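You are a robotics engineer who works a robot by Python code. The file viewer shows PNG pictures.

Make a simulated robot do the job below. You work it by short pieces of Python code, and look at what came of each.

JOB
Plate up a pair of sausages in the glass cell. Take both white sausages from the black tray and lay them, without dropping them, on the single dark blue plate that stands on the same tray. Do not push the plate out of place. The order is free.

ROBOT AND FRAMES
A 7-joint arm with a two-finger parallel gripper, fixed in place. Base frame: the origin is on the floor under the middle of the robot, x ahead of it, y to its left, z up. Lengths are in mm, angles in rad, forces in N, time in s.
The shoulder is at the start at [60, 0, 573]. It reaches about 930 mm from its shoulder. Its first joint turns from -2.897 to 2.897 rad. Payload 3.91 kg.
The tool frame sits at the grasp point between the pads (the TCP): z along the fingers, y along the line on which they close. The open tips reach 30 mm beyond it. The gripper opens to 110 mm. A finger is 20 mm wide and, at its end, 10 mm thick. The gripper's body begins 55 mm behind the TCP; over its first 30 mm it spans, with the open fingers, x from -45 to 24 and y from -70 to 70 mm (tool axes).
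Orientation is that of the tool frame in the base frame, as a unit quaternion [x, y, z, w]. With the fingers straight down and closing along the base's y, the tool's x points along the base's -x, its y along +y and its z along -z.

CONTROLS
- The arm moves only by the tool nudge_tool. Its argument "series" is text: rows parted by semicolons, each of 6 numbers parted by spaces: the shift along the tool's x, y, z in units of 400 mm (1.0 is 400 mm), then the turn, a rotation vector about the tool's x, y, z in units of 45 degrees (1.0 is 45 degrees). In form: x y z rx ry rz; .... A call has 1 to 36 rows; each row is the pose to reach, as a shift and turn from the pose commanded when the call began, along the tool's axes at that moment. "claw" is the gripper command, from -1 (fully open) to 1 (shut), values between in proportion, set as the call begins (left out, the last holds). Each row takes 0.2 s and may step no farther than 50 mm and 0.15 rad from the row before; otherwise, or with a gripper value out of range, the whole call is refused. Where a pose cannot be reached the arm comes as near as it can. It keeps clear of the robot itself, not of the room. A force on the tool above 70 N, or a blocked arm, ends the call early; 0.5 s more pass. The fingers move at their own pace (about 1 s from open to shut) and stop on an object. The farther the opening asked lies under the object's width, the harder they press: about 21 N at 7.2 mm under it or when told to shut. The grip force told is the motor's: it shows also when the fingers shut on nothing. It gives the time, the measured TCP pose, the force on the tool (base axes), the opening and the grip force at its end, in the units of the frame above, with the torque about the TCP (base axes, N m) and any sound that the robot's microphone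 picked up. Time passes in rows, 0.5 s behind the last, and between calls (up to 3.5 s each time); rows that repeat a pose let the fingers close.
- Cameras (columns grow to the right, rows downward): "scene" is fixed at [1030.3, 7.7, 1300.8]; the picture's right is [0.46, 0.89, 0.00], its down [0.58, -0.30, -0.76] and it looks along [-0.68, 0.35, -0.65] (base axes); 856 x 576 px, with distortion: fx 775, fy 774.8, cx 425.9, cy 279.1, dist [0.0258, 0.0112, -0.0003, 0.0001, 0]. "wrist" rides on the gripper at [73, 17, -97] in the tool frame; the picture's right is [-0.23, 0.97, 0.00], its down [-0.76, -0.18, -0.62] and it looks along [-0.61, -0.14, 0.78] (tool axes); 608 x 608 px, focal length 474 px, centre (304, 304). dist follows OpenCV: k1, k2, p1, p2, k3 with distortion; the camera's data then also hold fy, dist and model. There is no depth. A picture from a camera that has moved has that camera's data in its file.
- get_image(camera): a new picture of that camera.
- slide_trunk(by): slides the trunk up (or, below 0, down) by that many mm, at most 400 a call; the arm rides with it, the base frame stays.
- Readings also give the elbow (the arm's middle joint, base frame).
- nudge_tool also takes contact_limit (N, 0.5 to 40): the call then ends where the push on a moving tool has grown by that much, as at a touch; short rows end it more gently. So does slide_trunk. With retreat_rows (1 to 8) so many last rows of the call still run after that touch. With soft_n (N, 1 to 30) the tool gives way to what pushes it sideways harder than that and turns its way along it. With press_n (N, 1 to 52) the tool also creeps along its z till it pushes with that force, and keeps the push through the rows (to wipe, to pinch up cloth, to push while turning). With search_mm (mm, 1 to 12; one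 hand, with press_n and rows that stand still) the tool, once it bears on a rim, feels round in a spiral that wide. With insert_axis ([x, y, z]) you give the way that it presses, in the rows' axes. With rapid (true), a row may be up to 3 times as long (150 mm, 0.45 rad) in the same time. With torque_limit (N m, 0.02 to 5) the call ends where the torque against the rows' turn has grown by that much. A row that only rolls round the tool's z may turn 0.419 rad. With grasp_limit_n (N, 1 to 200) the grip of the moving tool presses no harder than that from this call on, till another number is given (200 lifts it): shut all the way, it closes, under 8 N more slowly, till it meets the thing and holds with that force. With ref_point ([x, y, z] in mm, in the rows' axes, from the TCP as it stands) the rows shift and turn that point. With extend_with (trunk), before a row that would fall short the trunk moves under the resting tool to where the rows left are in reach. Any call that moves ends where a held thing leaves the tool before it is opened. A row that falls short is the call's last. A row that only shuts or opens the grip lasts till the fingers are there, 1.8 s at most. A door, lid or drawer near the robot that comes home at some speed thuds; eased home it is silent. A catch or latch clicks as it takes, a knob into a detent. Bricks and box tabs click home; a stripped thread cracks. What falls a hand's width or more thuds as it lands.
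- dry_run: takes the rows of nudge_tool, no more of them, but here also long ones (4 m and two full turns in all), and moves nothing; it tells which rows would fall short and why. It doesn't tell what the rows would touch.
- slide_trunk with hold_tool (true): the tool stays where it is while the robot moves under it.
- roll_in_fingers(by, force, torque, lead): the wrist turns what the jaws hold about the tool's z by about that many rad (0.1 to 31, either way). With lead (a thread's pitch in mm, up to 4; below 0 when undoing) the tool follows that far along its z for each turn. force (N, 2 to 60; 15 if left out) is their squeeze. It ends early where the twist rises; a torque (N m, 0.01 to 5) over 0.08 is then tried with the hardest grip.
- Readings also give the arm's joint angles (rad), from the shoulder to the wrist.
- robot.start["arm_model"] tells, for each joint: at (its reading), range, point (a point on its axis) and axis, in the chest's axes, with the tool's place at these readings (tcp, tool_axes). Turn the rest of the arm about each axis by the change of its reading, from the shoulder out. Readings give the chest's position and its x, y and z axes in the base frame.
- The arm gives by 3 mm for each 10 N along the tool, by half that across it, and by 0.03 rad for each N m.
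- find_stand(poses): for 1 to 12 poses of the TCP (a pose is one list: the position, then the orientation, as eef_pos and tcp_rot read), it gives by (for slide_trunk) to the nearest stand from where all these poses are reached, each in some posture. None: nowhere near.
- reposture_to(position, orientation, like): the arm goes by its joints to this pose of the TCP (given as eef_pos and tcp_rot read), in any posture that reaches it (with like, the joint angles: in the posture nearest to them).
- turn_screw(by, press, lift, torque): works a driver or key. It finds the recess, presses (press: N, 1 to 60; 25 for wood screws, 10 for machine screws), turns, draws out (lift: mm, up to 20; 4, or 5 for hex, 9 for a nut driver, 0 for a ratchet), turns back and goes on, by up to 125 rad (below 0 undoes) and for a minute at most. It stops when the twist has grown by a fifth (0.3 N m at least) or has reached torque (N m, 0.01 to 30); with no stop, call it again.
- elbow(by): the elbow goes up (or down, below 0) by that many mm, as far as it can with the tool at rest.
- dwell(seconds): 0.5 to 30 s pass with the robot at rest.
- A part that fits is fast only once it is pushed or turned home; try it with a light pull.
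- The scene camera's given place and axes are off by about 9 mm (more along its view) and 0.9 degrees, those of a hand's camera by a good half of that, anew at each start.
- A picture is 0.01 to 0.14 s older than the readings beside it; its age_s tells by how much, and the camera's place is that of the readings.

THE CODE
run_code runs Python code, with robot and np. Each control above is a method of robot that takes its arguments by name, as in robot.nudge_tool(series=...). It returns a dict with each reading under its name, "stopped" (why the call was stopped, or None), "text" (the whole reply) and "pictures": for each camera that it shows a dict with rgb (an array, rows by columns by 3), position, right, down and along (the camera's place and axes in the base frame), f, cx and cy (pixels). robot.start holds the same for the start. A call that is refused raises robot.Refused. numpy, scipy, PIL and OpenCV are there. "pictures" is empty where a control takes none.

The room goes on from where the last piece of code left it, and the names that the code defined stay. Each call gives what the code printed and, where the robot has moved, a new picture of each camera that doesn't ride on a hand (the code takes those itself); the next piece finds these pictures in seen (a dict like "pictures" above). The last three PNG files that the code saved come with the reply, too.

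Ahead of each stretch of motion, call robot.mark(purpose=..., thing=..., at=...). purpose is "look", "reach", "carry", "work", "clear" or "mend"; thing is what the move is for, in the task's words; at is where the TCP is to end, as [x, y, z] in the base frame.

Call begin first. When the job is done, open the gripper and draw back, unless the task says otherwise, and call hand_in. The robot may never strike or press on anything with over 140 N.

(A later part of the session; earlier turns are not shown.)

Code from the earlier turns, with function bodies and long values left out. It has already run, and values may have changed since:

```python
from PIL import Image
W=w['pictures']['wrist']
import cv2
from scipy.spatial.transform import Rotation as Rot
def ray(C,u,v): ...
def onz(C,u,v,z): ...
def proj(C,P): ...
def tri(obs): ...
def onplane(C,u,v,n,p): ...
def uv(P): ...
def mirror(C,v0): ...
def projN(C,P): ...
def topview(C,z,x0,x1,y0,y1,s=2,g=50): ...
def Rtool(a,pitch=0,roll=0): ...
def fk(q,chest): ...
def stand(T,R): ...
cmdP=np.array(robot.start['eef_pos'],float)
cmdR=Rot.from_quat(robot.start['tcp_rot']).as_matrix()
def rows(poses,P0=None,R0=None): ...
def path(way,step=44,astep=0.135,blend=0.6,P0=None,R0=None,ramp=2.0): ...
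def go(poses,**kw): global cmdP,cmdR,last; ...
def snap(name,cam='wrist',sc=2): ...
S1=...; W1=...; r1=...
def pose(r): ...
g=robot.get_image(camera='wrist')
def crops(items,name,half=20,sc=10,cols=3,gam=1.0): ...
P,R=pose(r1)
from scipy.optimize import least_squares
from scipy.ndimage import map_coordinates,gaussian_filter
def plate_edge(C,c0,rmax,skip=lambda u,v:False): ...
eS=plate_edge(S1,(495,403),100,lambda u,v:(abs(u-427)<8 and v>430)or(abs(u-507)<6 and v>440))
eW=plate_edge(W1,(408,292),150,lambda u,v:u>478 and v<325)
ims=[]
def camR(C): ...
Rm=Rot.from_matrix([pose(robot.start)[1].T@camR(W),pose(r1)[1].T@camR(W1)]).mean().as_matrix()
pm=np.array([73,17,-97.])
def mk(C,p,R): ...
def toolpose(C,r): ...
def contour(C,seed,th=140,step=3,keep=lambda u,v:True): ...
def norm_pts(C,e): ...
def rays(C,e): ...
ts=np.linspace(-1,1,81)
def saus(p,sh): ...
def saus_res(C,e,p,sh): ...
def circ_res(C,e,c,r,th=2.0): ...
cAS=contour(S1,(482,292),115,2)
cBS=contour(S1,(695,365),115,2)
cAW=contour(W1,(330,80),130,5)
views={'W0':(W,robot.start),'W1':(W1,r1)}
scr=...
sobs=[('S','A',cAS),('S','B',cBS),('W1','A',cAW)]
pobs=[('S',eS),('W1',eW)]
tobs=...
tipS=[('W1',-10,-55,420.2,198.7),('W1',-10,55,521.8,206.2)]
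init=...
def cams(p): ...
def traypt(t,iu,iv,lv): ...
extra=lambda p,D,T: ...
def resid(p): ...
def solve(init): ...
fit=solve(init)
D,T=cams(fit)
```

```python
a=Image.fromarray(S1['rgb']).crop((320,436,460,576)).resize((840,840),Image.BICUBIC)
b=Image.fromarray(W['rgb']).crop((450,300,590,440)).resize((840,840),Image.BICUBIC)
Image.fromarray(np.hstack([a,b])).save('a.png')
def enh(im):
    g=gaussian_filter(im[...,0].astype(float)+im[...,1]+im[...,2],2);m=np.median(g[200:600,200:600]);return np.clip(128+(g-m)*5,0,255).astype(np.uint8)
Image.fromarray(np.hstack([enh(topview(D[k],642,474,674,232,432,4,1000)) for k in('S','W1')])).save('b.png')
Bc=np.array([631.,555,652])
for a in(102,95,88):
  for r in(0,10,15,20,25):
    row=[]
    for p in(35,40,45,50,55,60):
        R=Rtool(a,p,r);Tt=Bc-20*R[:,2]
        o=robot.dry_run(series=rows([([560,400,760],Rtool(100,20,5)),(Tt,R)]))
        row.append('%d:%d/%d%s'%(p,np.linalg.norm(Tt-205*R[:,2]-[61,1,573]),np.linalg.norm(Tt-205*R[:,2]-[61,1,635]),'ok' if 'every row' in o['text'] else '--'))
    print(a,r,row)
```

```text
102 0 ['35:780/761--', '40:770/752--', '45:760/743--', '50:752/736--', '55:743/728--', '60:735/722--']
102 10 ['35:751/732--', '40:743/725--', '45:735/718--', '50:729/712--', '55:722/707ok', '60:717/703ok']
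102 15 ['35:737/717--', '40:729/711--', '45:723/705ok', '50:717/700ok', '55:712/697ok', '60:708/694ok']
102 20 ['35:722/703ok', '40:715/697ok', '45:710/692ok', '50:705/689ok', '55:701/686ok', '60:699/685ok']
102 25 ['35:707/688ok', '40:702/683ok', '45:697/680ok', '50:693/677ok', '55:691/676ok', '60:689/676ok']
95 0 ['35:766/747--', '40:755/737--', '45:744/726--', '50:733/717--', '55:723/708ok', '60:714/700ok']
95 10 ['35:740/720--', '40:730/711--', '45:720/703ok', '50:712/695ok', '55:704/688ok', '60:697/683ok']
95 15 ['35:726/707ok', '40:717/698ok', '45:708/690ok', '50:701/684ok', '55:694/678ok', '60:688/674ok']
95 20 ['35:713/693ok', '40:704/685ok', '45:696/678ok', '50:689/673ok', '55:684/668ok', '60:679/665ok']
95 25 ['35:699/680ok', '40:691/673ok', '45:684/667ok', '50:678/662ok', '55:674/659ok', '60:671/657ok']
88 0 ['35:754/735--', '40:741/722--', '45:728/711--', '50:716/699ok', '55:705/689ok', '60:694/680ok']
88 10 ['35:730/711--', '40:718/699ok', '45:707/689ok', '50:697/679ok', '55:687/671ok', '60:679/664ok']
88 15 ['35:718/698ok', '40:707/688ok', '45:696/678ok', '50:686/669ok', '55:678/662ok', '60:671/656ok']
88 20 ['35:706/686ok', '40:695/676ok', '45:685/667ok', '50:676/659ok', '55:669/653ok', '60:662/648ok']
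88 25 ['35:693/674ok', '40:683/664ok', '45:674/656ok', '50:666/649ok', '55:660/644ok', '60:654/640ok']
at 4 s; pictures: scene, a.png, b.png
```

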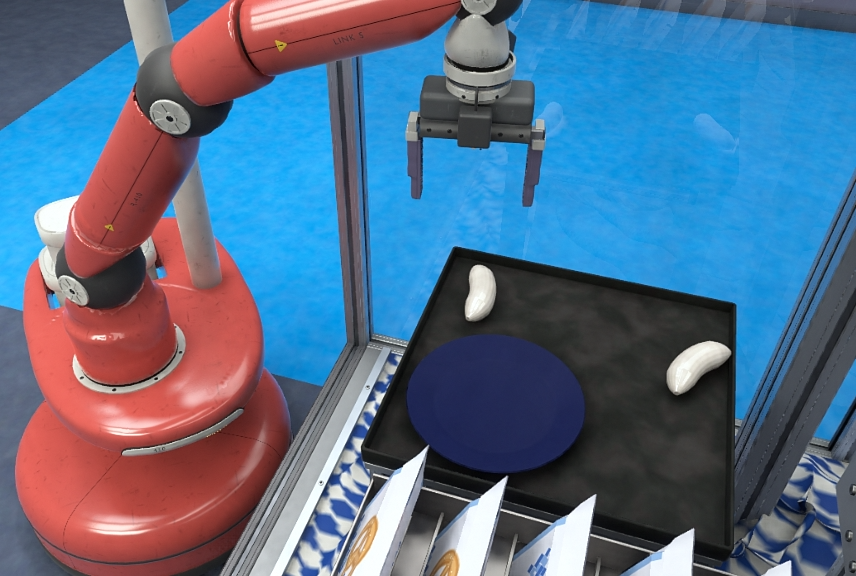

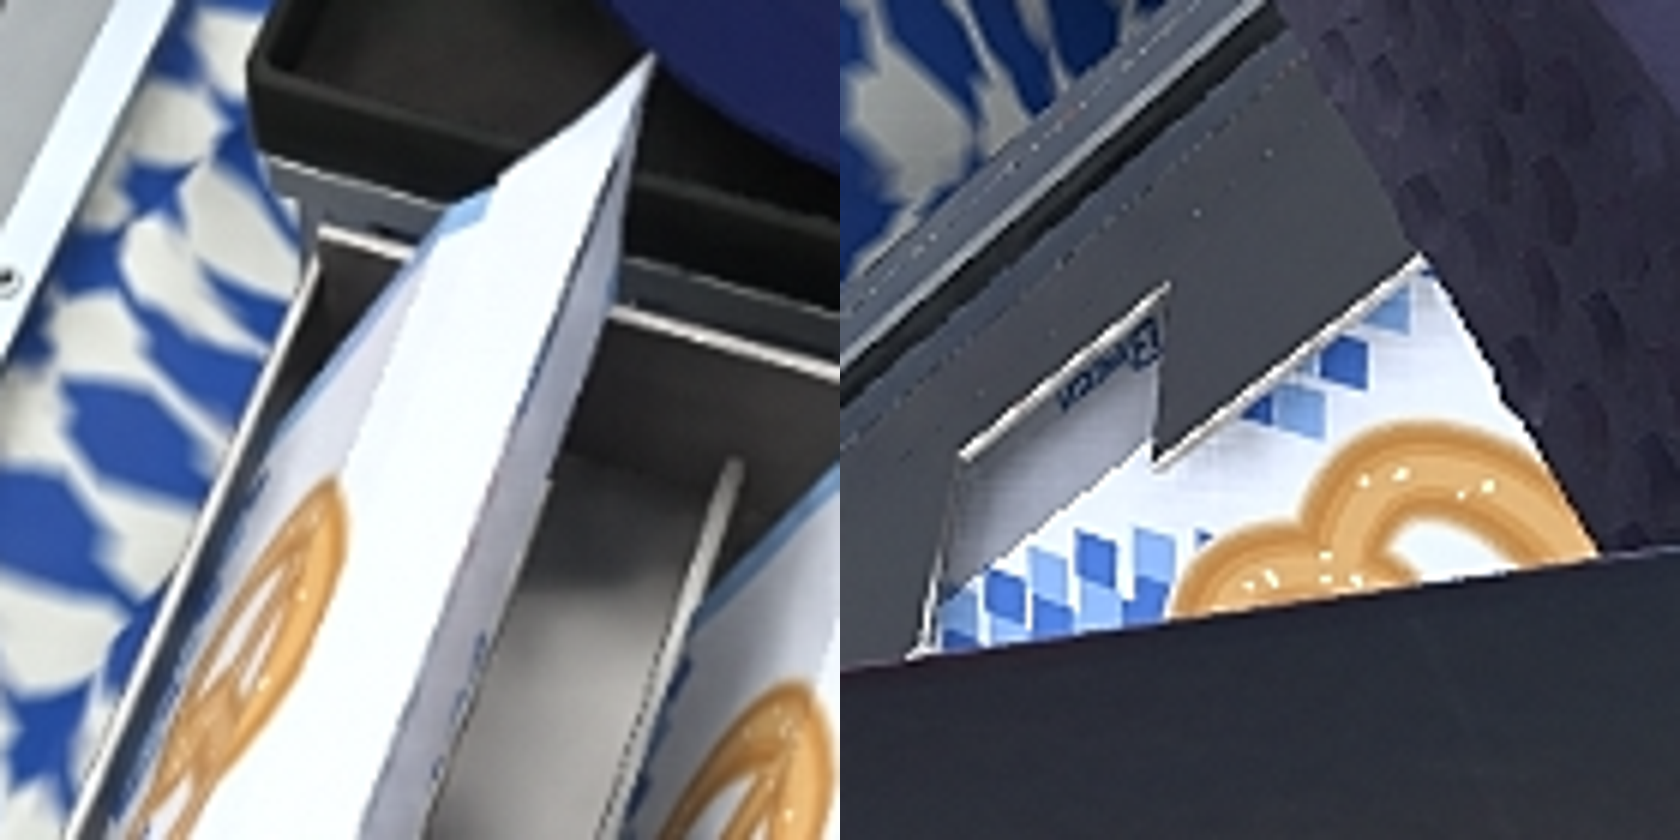

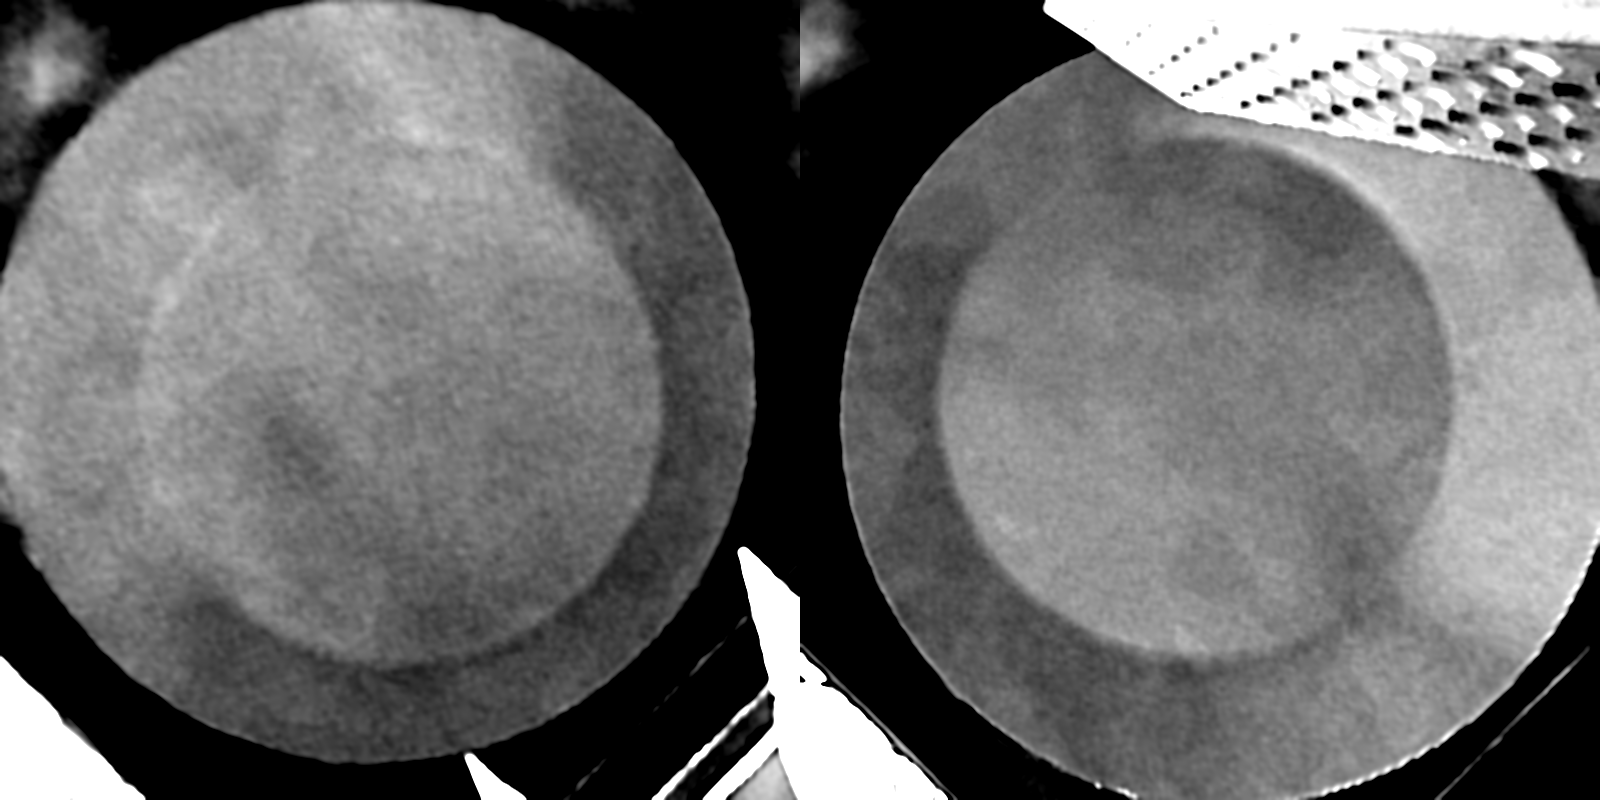

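```python
offs=[T['W0'][0]-np.array(robot.start['eef_pos']),T['W1'][0]-cmdP];print(offs)
PC=np.array([574.,332,641.5])
for a in(90,80,70):
    y=Rtool(a)[:,1]
    print(a,robot.dry_run(series=rows([([420,408,670],Rtool(145)),([420,408,720],Rtool(145)),(PC+29*y+[0,0,35],Rtool(a)),(PC+29*y+[0,0,100],Rtool(a)),([620,520,700],Rtool(97,47,10)),(PC-29*y+[0,-14,80],Rtool(a,47,10)),(PC-29*y+[0,-14,35],Rtool(a,47,10))]))['text'])
cmdP=cmdP+np.mean(offs,0)
GA=np.array([419.7,407.5,670])
robot.mark(purpose='reach',thing='near white sausage',at=GA.tolist())
pp=path([(GA+[0,0,60],Rtool(145)),(GA,Rtool(145))],step=28,ramp=2.5);print(len(pp))
go(pp,claw=1-2*58/110)
W2=snap('w2');r2=last;S2=robot.get_image(camera='scene')['pictures']['scene']
Image.fromarray(S2['rgb']).crop((380,170,580,370)).resize((1000,1000),Image.BICUBIC).save('a.png')
print(toolpose(W2,r2)[0])
```

```text
[array([ 0.223, -0.224,  1.675]), array([-1.661, -1.034,  2.002])]
90 would fall short: row 4, 5 (row 4: joint 6 at its end (1 is at the shoulder); short by 27.0 mm and 0.0 rad; another posture of the arm reaches the last pose; with extend_with the robot looks for a place from which the rows are in reach)
80 would fall short: row 4, 5 (row 4: the arm is stretched; short by 21.0 mm and 0.0 rad; another posture of the arm reaches the last pose; with extend_with the robot looks for a place from which the rows are in reach)
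70 would fall short: row 4, 5 (row 4: joint 6 at its end (1 is at the shoulder); short by 17.0 mm and 0.0 rad; another posture of the arm reaches the last pose; with extend_with the robot looks for a place from which the rows are in reach)
9
clock: 5.6
eef_pos: [421.7, 407.0, 670.3]
tcp_rot: [0.299, 0.954, 0.0, 0.0]
force: [0.2, 0.0, 0.9]
ft_torque: [-0.02, 0.0, 0.02]
width: 58.1
grasp_force: 0.3
joint angles: [-0.642, 0.452, 0.307, 1.292, -0.136, 1.414, 1.548]
elbow: [210.8, 127.1, 895.9]
joints allow a turn about the tool's z of: [1.571, -5.061]
trunk travel left (down, up): [-128.0, 62.0]
chest position: [1.3, 2.1, 573.2]
chest axes: [[1.0, 0.0, -0.0017], [0.0, 1.0, -0.0033], [0.0017, 0.0033, 1.0]]
err [ 2.  -0.5  0.3] [0.    0.    0.003]
[420.167 406.225 670.783]
at 6 s; pictures: scene, w2.png, a.png
```

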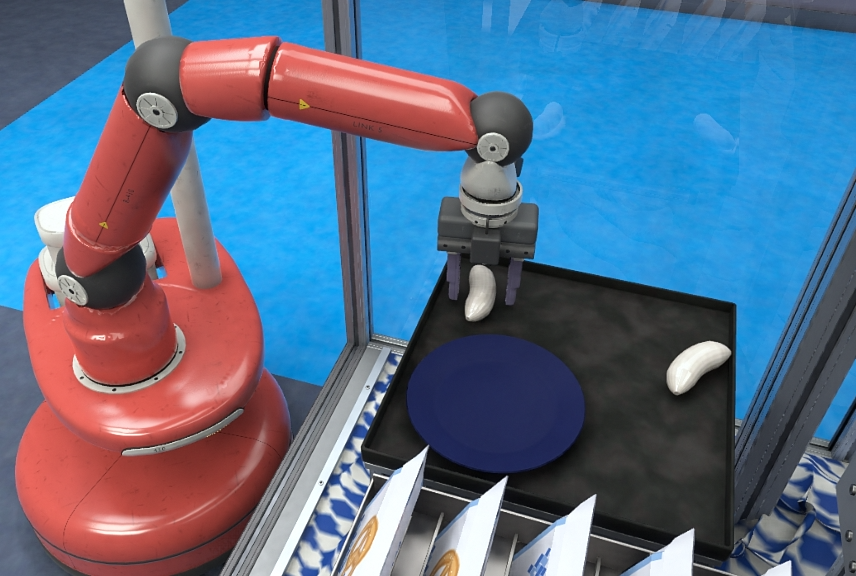

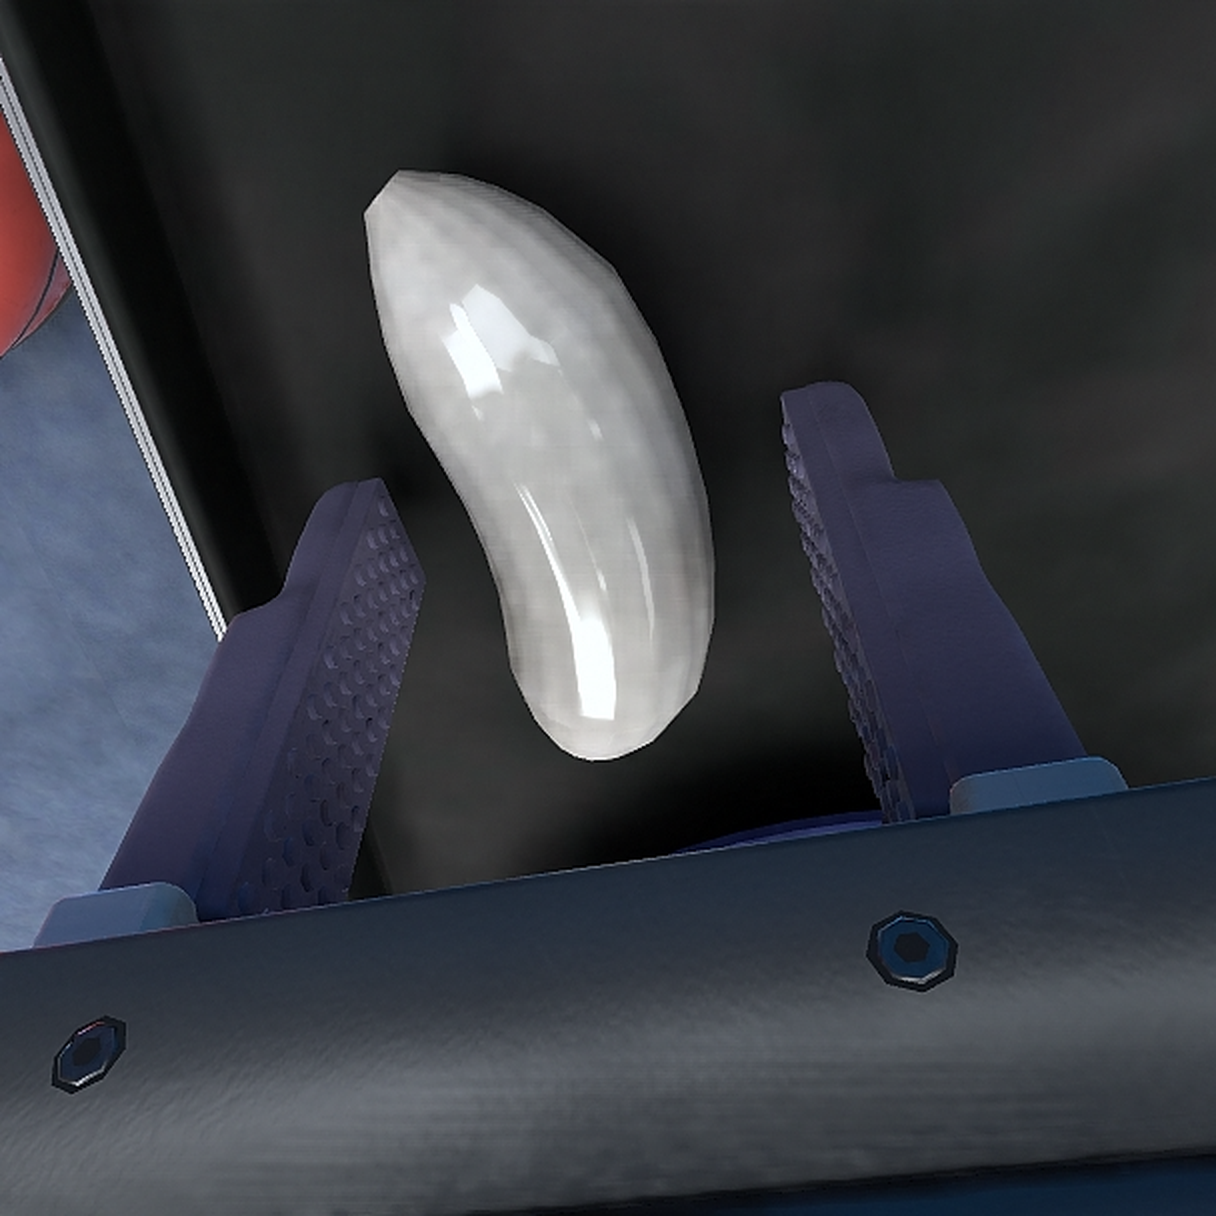

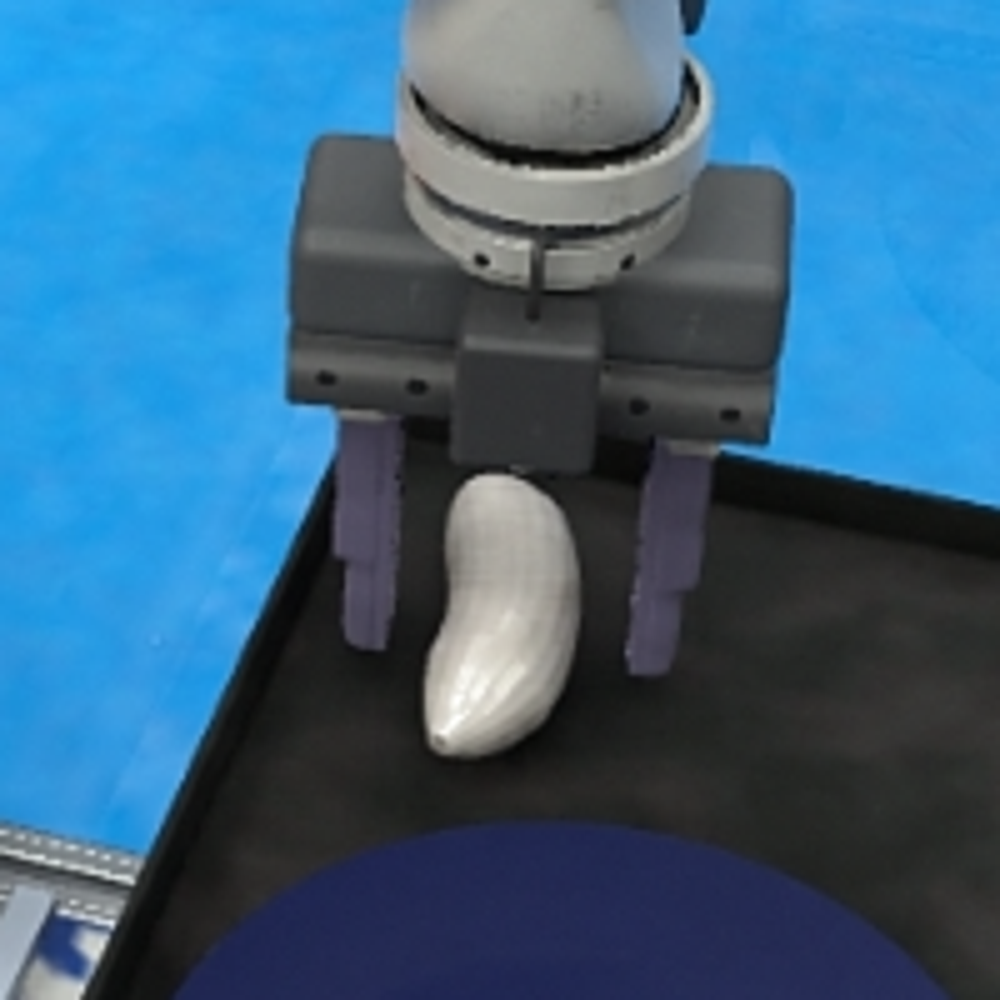

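```python
cAW2=contour(W2,(290,250),80,8)
views['W2']=(W2,r2);sobs.append(('W2','A',cAW2))
tipS+= [('W2',-10,-29,380+386/5-.5,170+652/5-.5),('W2',-10,29,380+626/5-.5,170+673/5-.5)]
fit=solve(fit);D,T=cams(fit)
P,R=T['W2'];loc=R.T@(fit['A'][:3]-P);print('sausage in tool',loc)
if abs(loc[1])<3 and 12<loc[2]<23:
    robot.mark(purpose='reach',thing='near white sausage',at=GA.tolist())
    go([(cmdP,cmdR)],claw=1,grasp_limit_n=12)
    W3=snap('w3');r3=last
```

```text
sc [ -9.081  -0.992 -12.995  -5.517   8.478 -10.106] +- [2.87 2.72 2.61 2.27 2.5  2.57]
wc [ 0.368  2.494  3.94  -0.997  1.278 -1.198] +- [0.47 0.51 0.93 2.7  2.88 2.21]
scr [196.568 337.464 280.706  -0.781 201.028] +- [1.63 1.25 2.58 0.   0.87]
plate [573.6   332.119 650.773  95.111] +- [0.92 0.87 1.12 0.37]
tray [567.52  177.437 647.261   0.788 359.79  345.915  12.701   4.358] +- [1.19 1.24 1.35 0.   1.63 2.02 1.38 0.9 ]
A [419.616 407.795 651.67    2.533  -0.358   0.02 ] +- [0.76 0.75 1.21 0.   0.06 0.01]
B [630.373 555.556 651.575  -1.361  -0.038   0.02 ] +- [1.41 1.72 1.31 0.01 0.1  0.01]
sh [44.976  0.013 15.892  0.646  3.834] +- [3.8  0.   0.12 0.21 0.19]
tip [ 9.968 55.58  29.666] +- [0.19 0.26 0.68]
W0 [ 0.117 -0.381  0.16   1.232 -0.443  0.798] +- [0.92 0.94 0.93 2.18 2.06 1.99]
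W1 [-0.369  0.498 -0.279 -0.719  0.345 -1.126] +- [0.73 0.72 0.79 2.04 2.   1.91]
W2 [ 0.504 -0.088  0.48  -0.042 -0.247 -0.125] +- [0.73 0.74 0.79 2.49 2.48 2.4 ]
{'prior': 0.94, 'views': 0.32, 'scr': 0.32, 'tray': 0.42, 'plate': 0.27, 'saus': 0.48, 'tipW': 0.44, 'tipS': 0.3, 'sp': 0.79, 'extra': 0.0}
sausage in tool [ 1.84   0.772 19.59 ]
clock: 8.1
eef_pos: [420.2, 405.3, 672.1]
tcp_rot: [0.299, 0.954, 0.003, 0.001]
force: [-0.2, -0.5, 2.2]
mean force: [0.01, -0.04, 0.65]
ft_torque: [-0.01, -0.01, 0.0]
width: 18.7
grasp_force: 8.1
joint angles: [-0.641, 0.447, 0.307, 1.297, -0.131, 1.408, 1.548]
elbow: [207.8, 129.3, 895.2]
joints allow a turn about the tool's z of: [1.571, -5.061]
trunk travel left (down, up): [-128.0, 62.0]
chest position: [1.2, 1.9, 573.2]
chest axes: [[1.0, 0.0, -0.0015], [0.0, 1.0, -0.003], [0.0015, 0.003, 1.0]]
err [ 0.5 -2.2  2.1] [ 0.005 -0.004  0.003]
at 8 s; pictures: scene, w3.png
```

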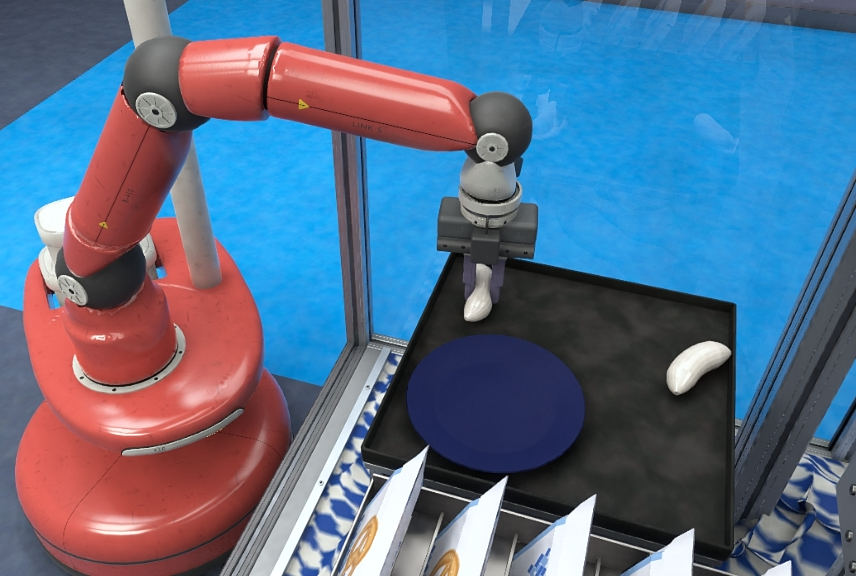

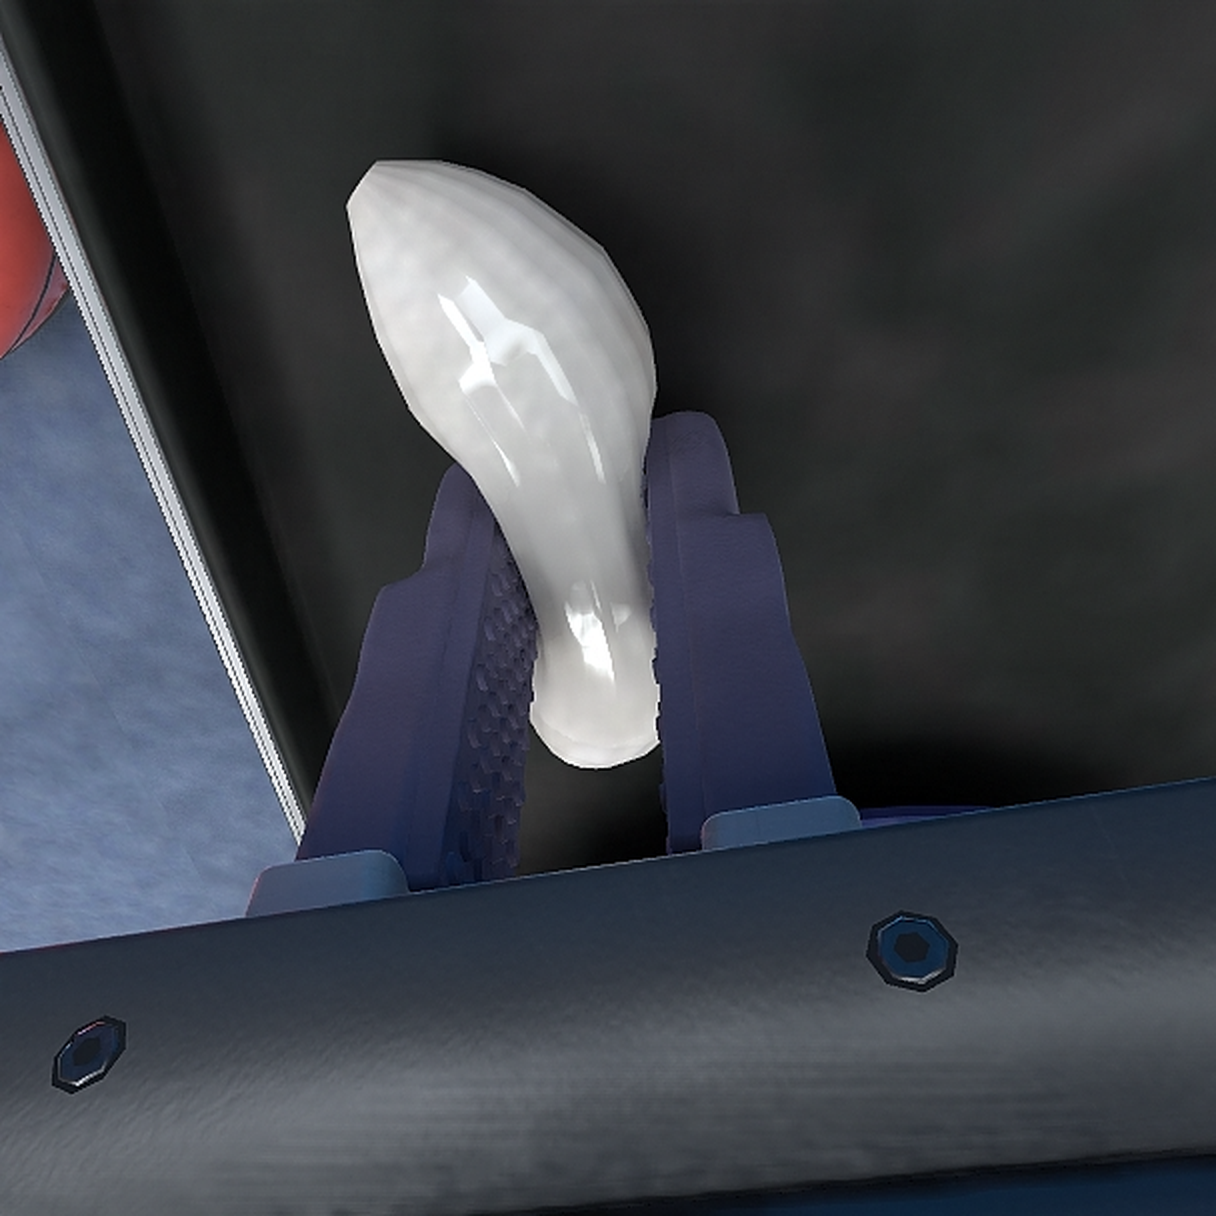

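```python
aP=80;yP=Rtool(aP)[:,1]
PA=PC+29*yP;PA[2]=678
robot.mark(purpose='carry',thing='near white sausage',at=PA.tolist())
go([(cmdP+[0,0,z],cmdR) for z in(2,7,12)],claw=1-2*21/110,grasp_limit_n=6)
W4=snap('w4',sc=1)
if not last['stopped'] and last['grasp_force']>2.5:
    z0=last['trunk travel left (down, up)'][1]
    last=robot.slide_trunk(by=61);print(last['text'])
    cmdP=cmdP+[0,0,z0-last['trunk travel left (down, up)'][1]]
    W5=snap('w5');r5=last;S5=robot.get_image(camera='scene')['pictures']['scene']
    Image.fromarray(S5['rgb']).crop((380,140,580,340)).resize((1000,1000),Image.BICUBIC).save('a.png')
    print(cmdP,toolpose(W5,r5)[0])
```

```text
clock: 9.7
eef_pos: [420.9, 407.2, 683.9]
tcp_rot: [0.299, 0.954, 0.0, -0.001]
force: [0.1, -0.5, 0.7]
ft_torque: [0.02, 0.03, 0.0]
width: 21.1
grasp_force: 3.1
joint angles: [-0.646, 0.452, 0.307, 1.255, -0.131, 1.452, 1.546]
elbow: [206.7, 126.2, 895.5]
joints allow a turn about the tool's z of: [1.571, -5.061]
trunk travel left (down, up): [-128.0, 62.0]
chest position: [1.2, 2.0, 573.2]
chest axes: [[1.0, 0.0, -0.0016], [0.0, 1.0, -0.0032], [0.0016, 0.0032, 1.0]]
err [ 1.2 -0.3  1.9] [0.001 0.002 0.003]
clock: 11.0
eef_pos: [419.5, 407.4, 745.0]
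tcp_rot: [0.299, 0.954, 0.0, -0.001]
force: [0.6, -1.2, -0.3]
ft_torque: [0.0, 0.05, 0.03]
width: 20.6
grasp_force: 2.8
joint angles: [-0.641, 0.45, 0.314, 1.262, -0.133, 1.447, 1.548]
elbow: [209.6, 126.7, 954.6]
trunk travel left (down, up): [-189.0, 1.0]
chest position: [1.8, 2.4, 633.2]
chest axes: [[1.0, 0.0, -0.0018], [0.0, 1.0, -0.0033], [0.0018, 0.0033, 1.0]]
[419.7 407.5 743. ] [419.318 407.149 744.166]
at 11 s; pictures: scene, w4.png, w5.png, a.png
```

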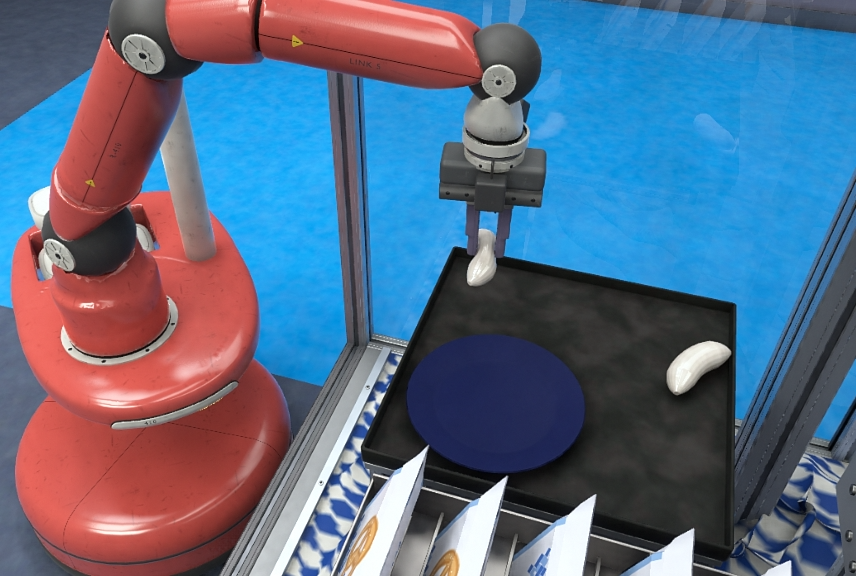

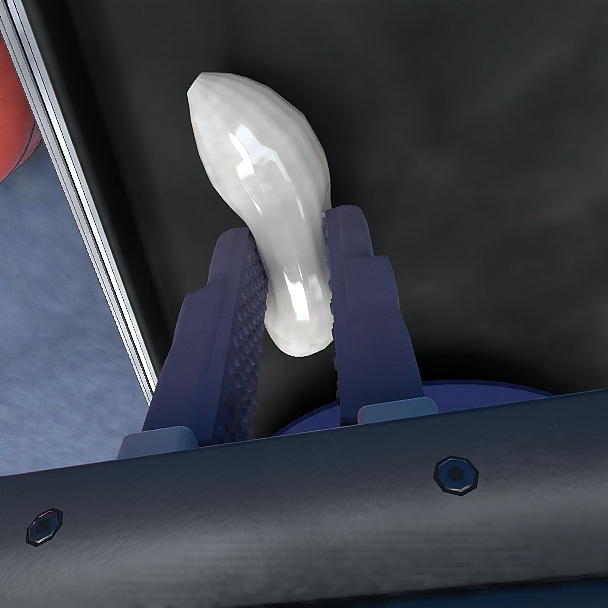

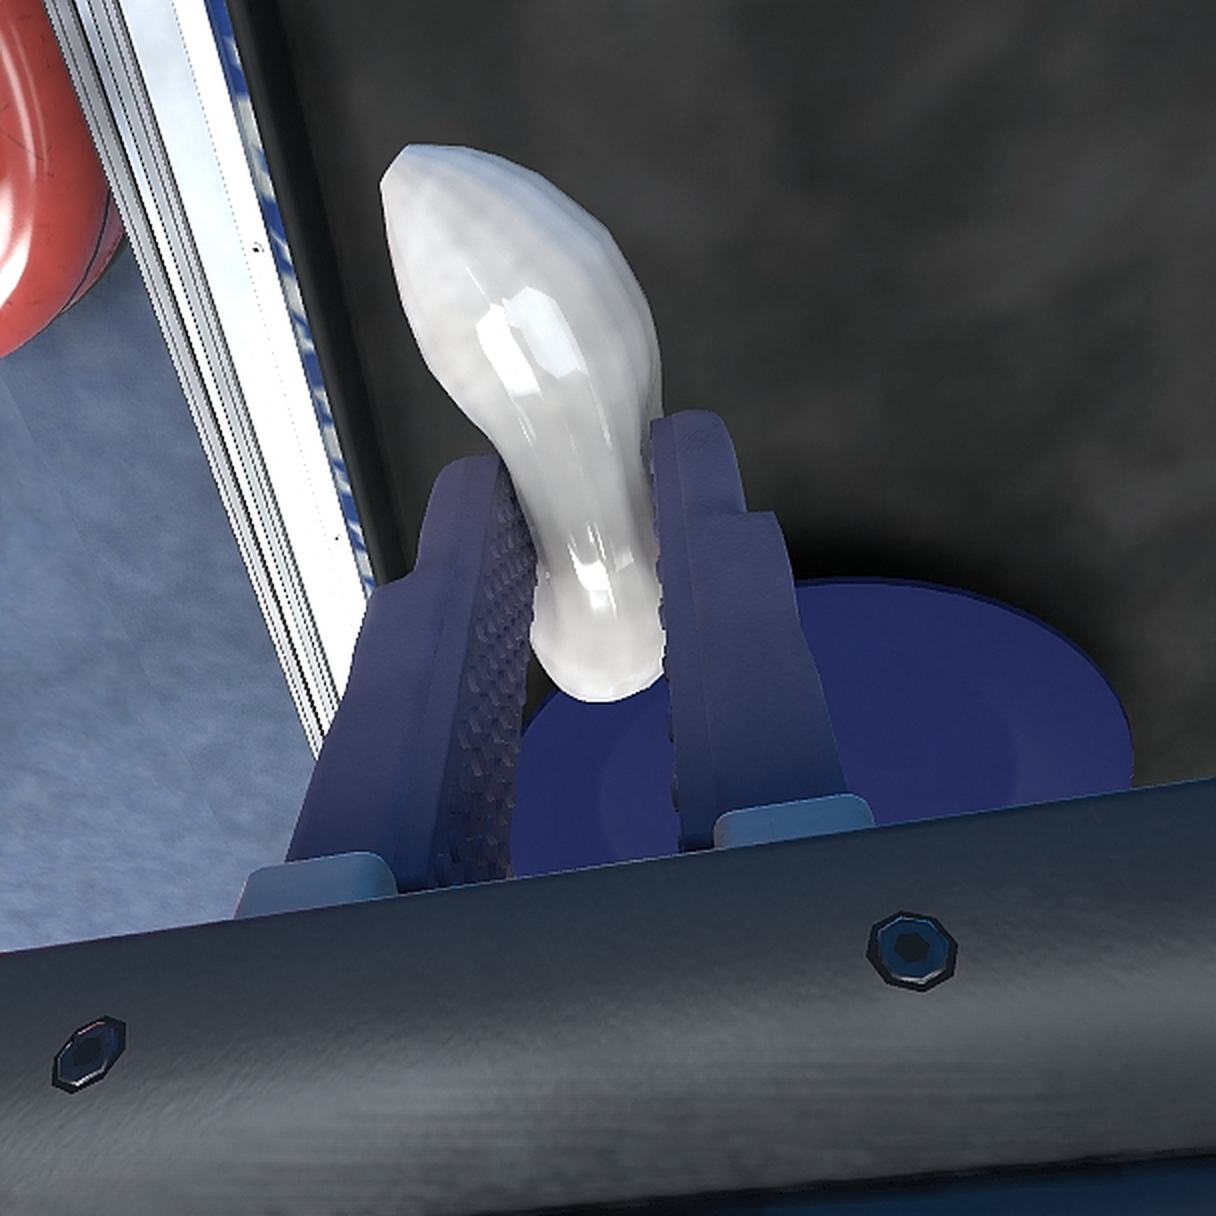

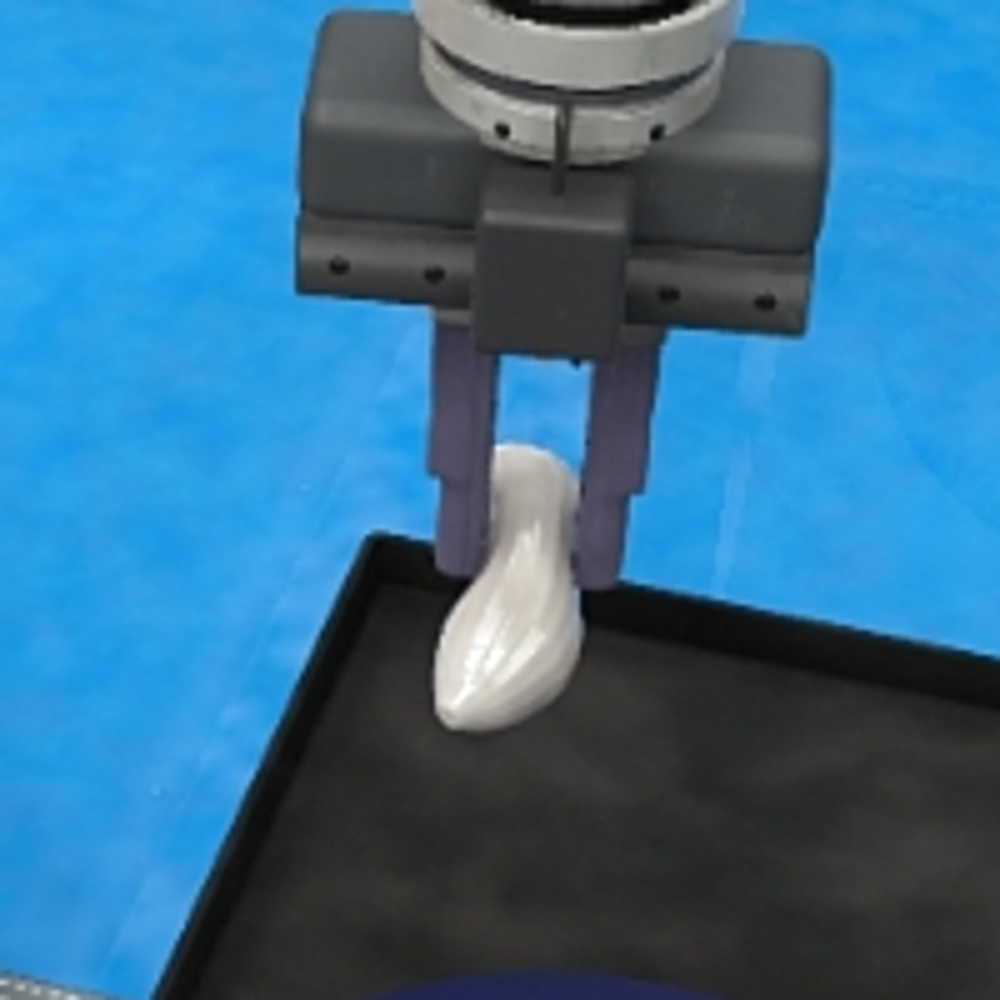

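```python
def wcam(C,r):
    P,R=toolpose(C,r);return mk(C,P+R@(pm+fit['wc'][:3]),R@Rm@Rot.from_rotvec(fit['wc'][3:]/1000).as_matrix())
def scam(C):
    E=dict(D['S']);E['rgb']=C['rgb'];return E
Cw=wcam(W5,r5);Cs=scam(S5);P,R=toolpose(W5,r5)
ew=contour(W5,(270,150),110,6,lambda u,v:v<185 or v>325);es=contour(S5,(480,272),120,1,lambda u,v:v>264 or v<233)
r=least_squares(lambda p:np.r_[saus_res(Cw,ew,p[:6],np.r_[p[6:8],fit['sh'][2:]]),saus_res(Cs,es,p[:6],np.r_[p[6:8],fit['sh'][2:]])],np.r_[fit['A']+[0,0,65,0,0,0],fit['sh'][:2]],x_scale='jac')
print(r.x,np.sqrt((r.fun**2).mean()));c,rad=saus(r.x[:6],np.r_[r.x[6:8],fit['sh'][2:]])
print(np.c_[(c-P)@R,rad][::10])
Image.fromarray(np.hstack([np.array(Image.fromarray(C['rgb']).crop((150,50,410,410)).resize((520,720),Image.BICUBIC)) for C in(W3,W4,W5)])).save('a.png')
Image.fromarray(np.hstack([np.array(Image.fromarray(C['rgb']).crop((440,200,540,300)).resize((700,700),Image.BICUBIC)) for C in(S5,seen['scene'])])).save('b.png')
```

```text
[419.179 408.903 711.786   2.553  -0.689   0.039  47.634   0.016] 0.6895137510620086
[[-42.621 -11.387  41.791   5.626]
 [-33.09   -5.786  37.414  12.485]
 [-22.365  -1.694  34.318  15.172]
 [-10.85    0.735  32.619  15.842]
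 [  1.018   1.411  32.381  15.892]
 [ 12.792   0.306  33.613  15.842]
 [ 24.027  -2.536  36.27   15.172]
 [ 34.299  -7.009  40.249  12.485]
 [ 43.221 -12.944  45.402   5.626]]
at 11 s; pictures: a.png, b.png
```

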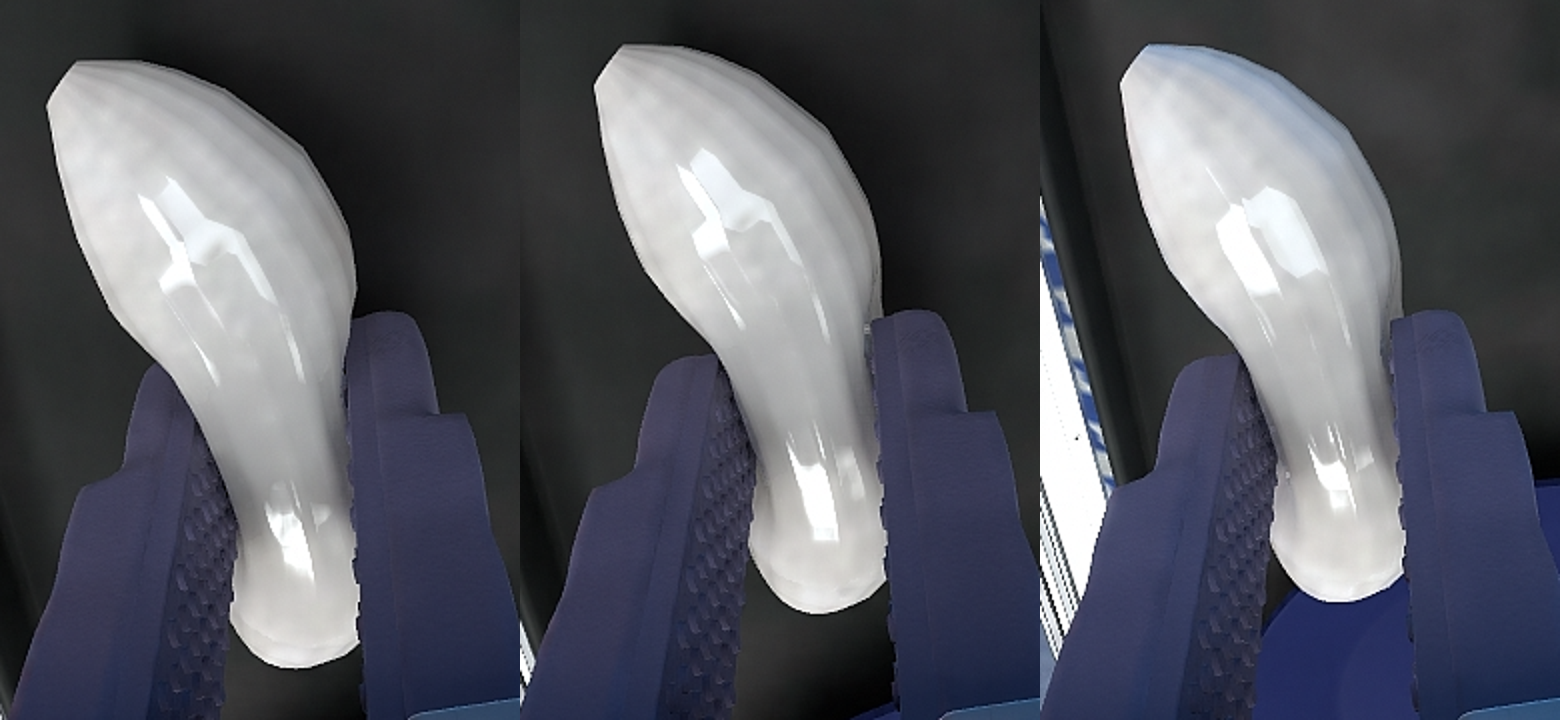

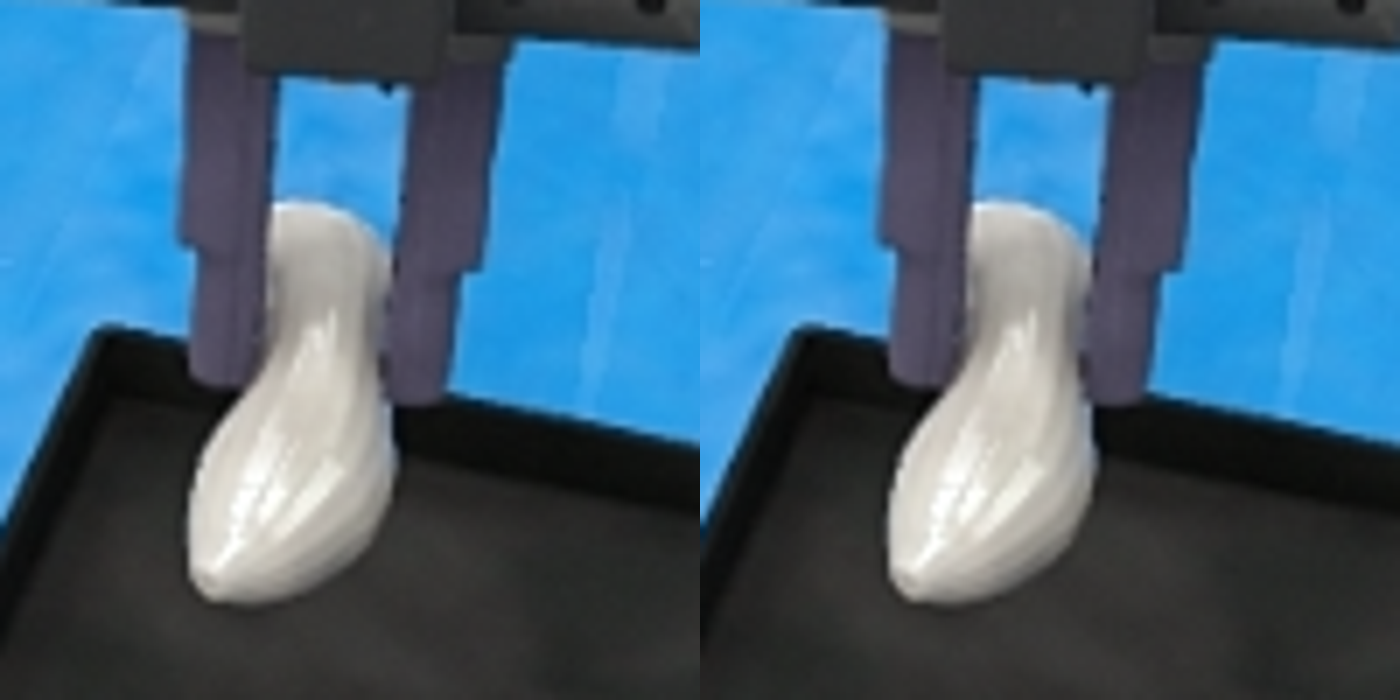

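```python
def endrow(C,u0=292,u1=308,v0=325,v1=400):
    p=C['rgb'][v0:v1,u0:u1,0].astype(float).mean(1);i=np.argmax(p<120);return v0+i-1+(p[i-1]-120)/(p[i-1]-p[i])
cmdP=cmdP+[0,0,1]
PA[2]=690
pp=path([([468,386,717],Rtool(133)),([585,334,708],Rtool(103)),([PA[0],PA[1],702],Rtool(aP)),(PA,Rtool(aP))],step=42,astep=0.143,blend=0.25,ramp=1.8)
print(len(pp),[(p.round(),round(np.degrees(np.arctan2(R[1,0],R[0,0])))) for p,R in pp])
W6=robot.get_image(camera='wrist')['pictures']['wrist']
e=[endrow(C) for C in(W4,W5,W6)];print(e)
if abs(e[2]-e[1])<3:
    robot.mark(purpose='carry',thing='near white sausage',at=PA.tolist())
    go(pp)
else:
    tgt=np.array([cmdP[0],cmdP[1],686.])
    robot.mark(purpose='mend',thing='near white sausage',at=tgt.tolist())
    go(path([(tgt,cmdR)],step=35,ramp=1.5))
W7=snap('w7');r7=last;S7=robot.get_image(camera='scene')['pictures']['scene'];print(endrow(W7))
Image.fromarray(S7['rgb']).crop((380,250,630,500)).resize((1000,1000),Image.BICUBIC).save('a.png')
```

```text
11 [(array([426., 405., 740.]), 143), (array([452., 393., 726.]), 137), (array([481., 380., 716.]), 130), (array([510., 367., 714.]), 122), (array([539., 355., 712.]), 115), (array([567., 342., 709.]), 108), (array([587., 333., 707.]), 100), (array([593., 331., 705.]), 93), (array([598., 329., 703.]), 86), (array([602., 327., 696.]), 80), (array([603., 327., 690.]), 80)]
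[np.float64(356.1599158337717), np.float64(350.4747774480712), np.float64(350.4572727272727)]
clock: 13.7
eef_pos: [602.8, 327.3, 692.4]
tcp_rot: [0.767, 0.642, 0.0, 0.001]
force: [-0.2, 0.9, 0.9]
ft_torque: [0.01, 0.03, 0.02]
width: 20.6
grasp_force: 2.9
joint angles: [-0.531, 0.752, 0.021, 0.876, -0.012, 1.51, 2.295]
elbow: [301.7, 143.2, 883.1]
joints allow a turn about the tool's z of: [0.873, -5.585]
trunk travel left (down, up): [-189.0, 1.0]
chest position: [2.3, 2.2, 633.3]
chest axes: [[1.0, 0.0, -0.0025], [0.0, 1.0, -0.003], [0.0025, 0.003, 1.0]]
err [0.241 0.336 2.4  ] [-0.002 -0.001 -0.002]
376.15676567656766
at 14 s; pictures: scene, w7.png, a.png
```

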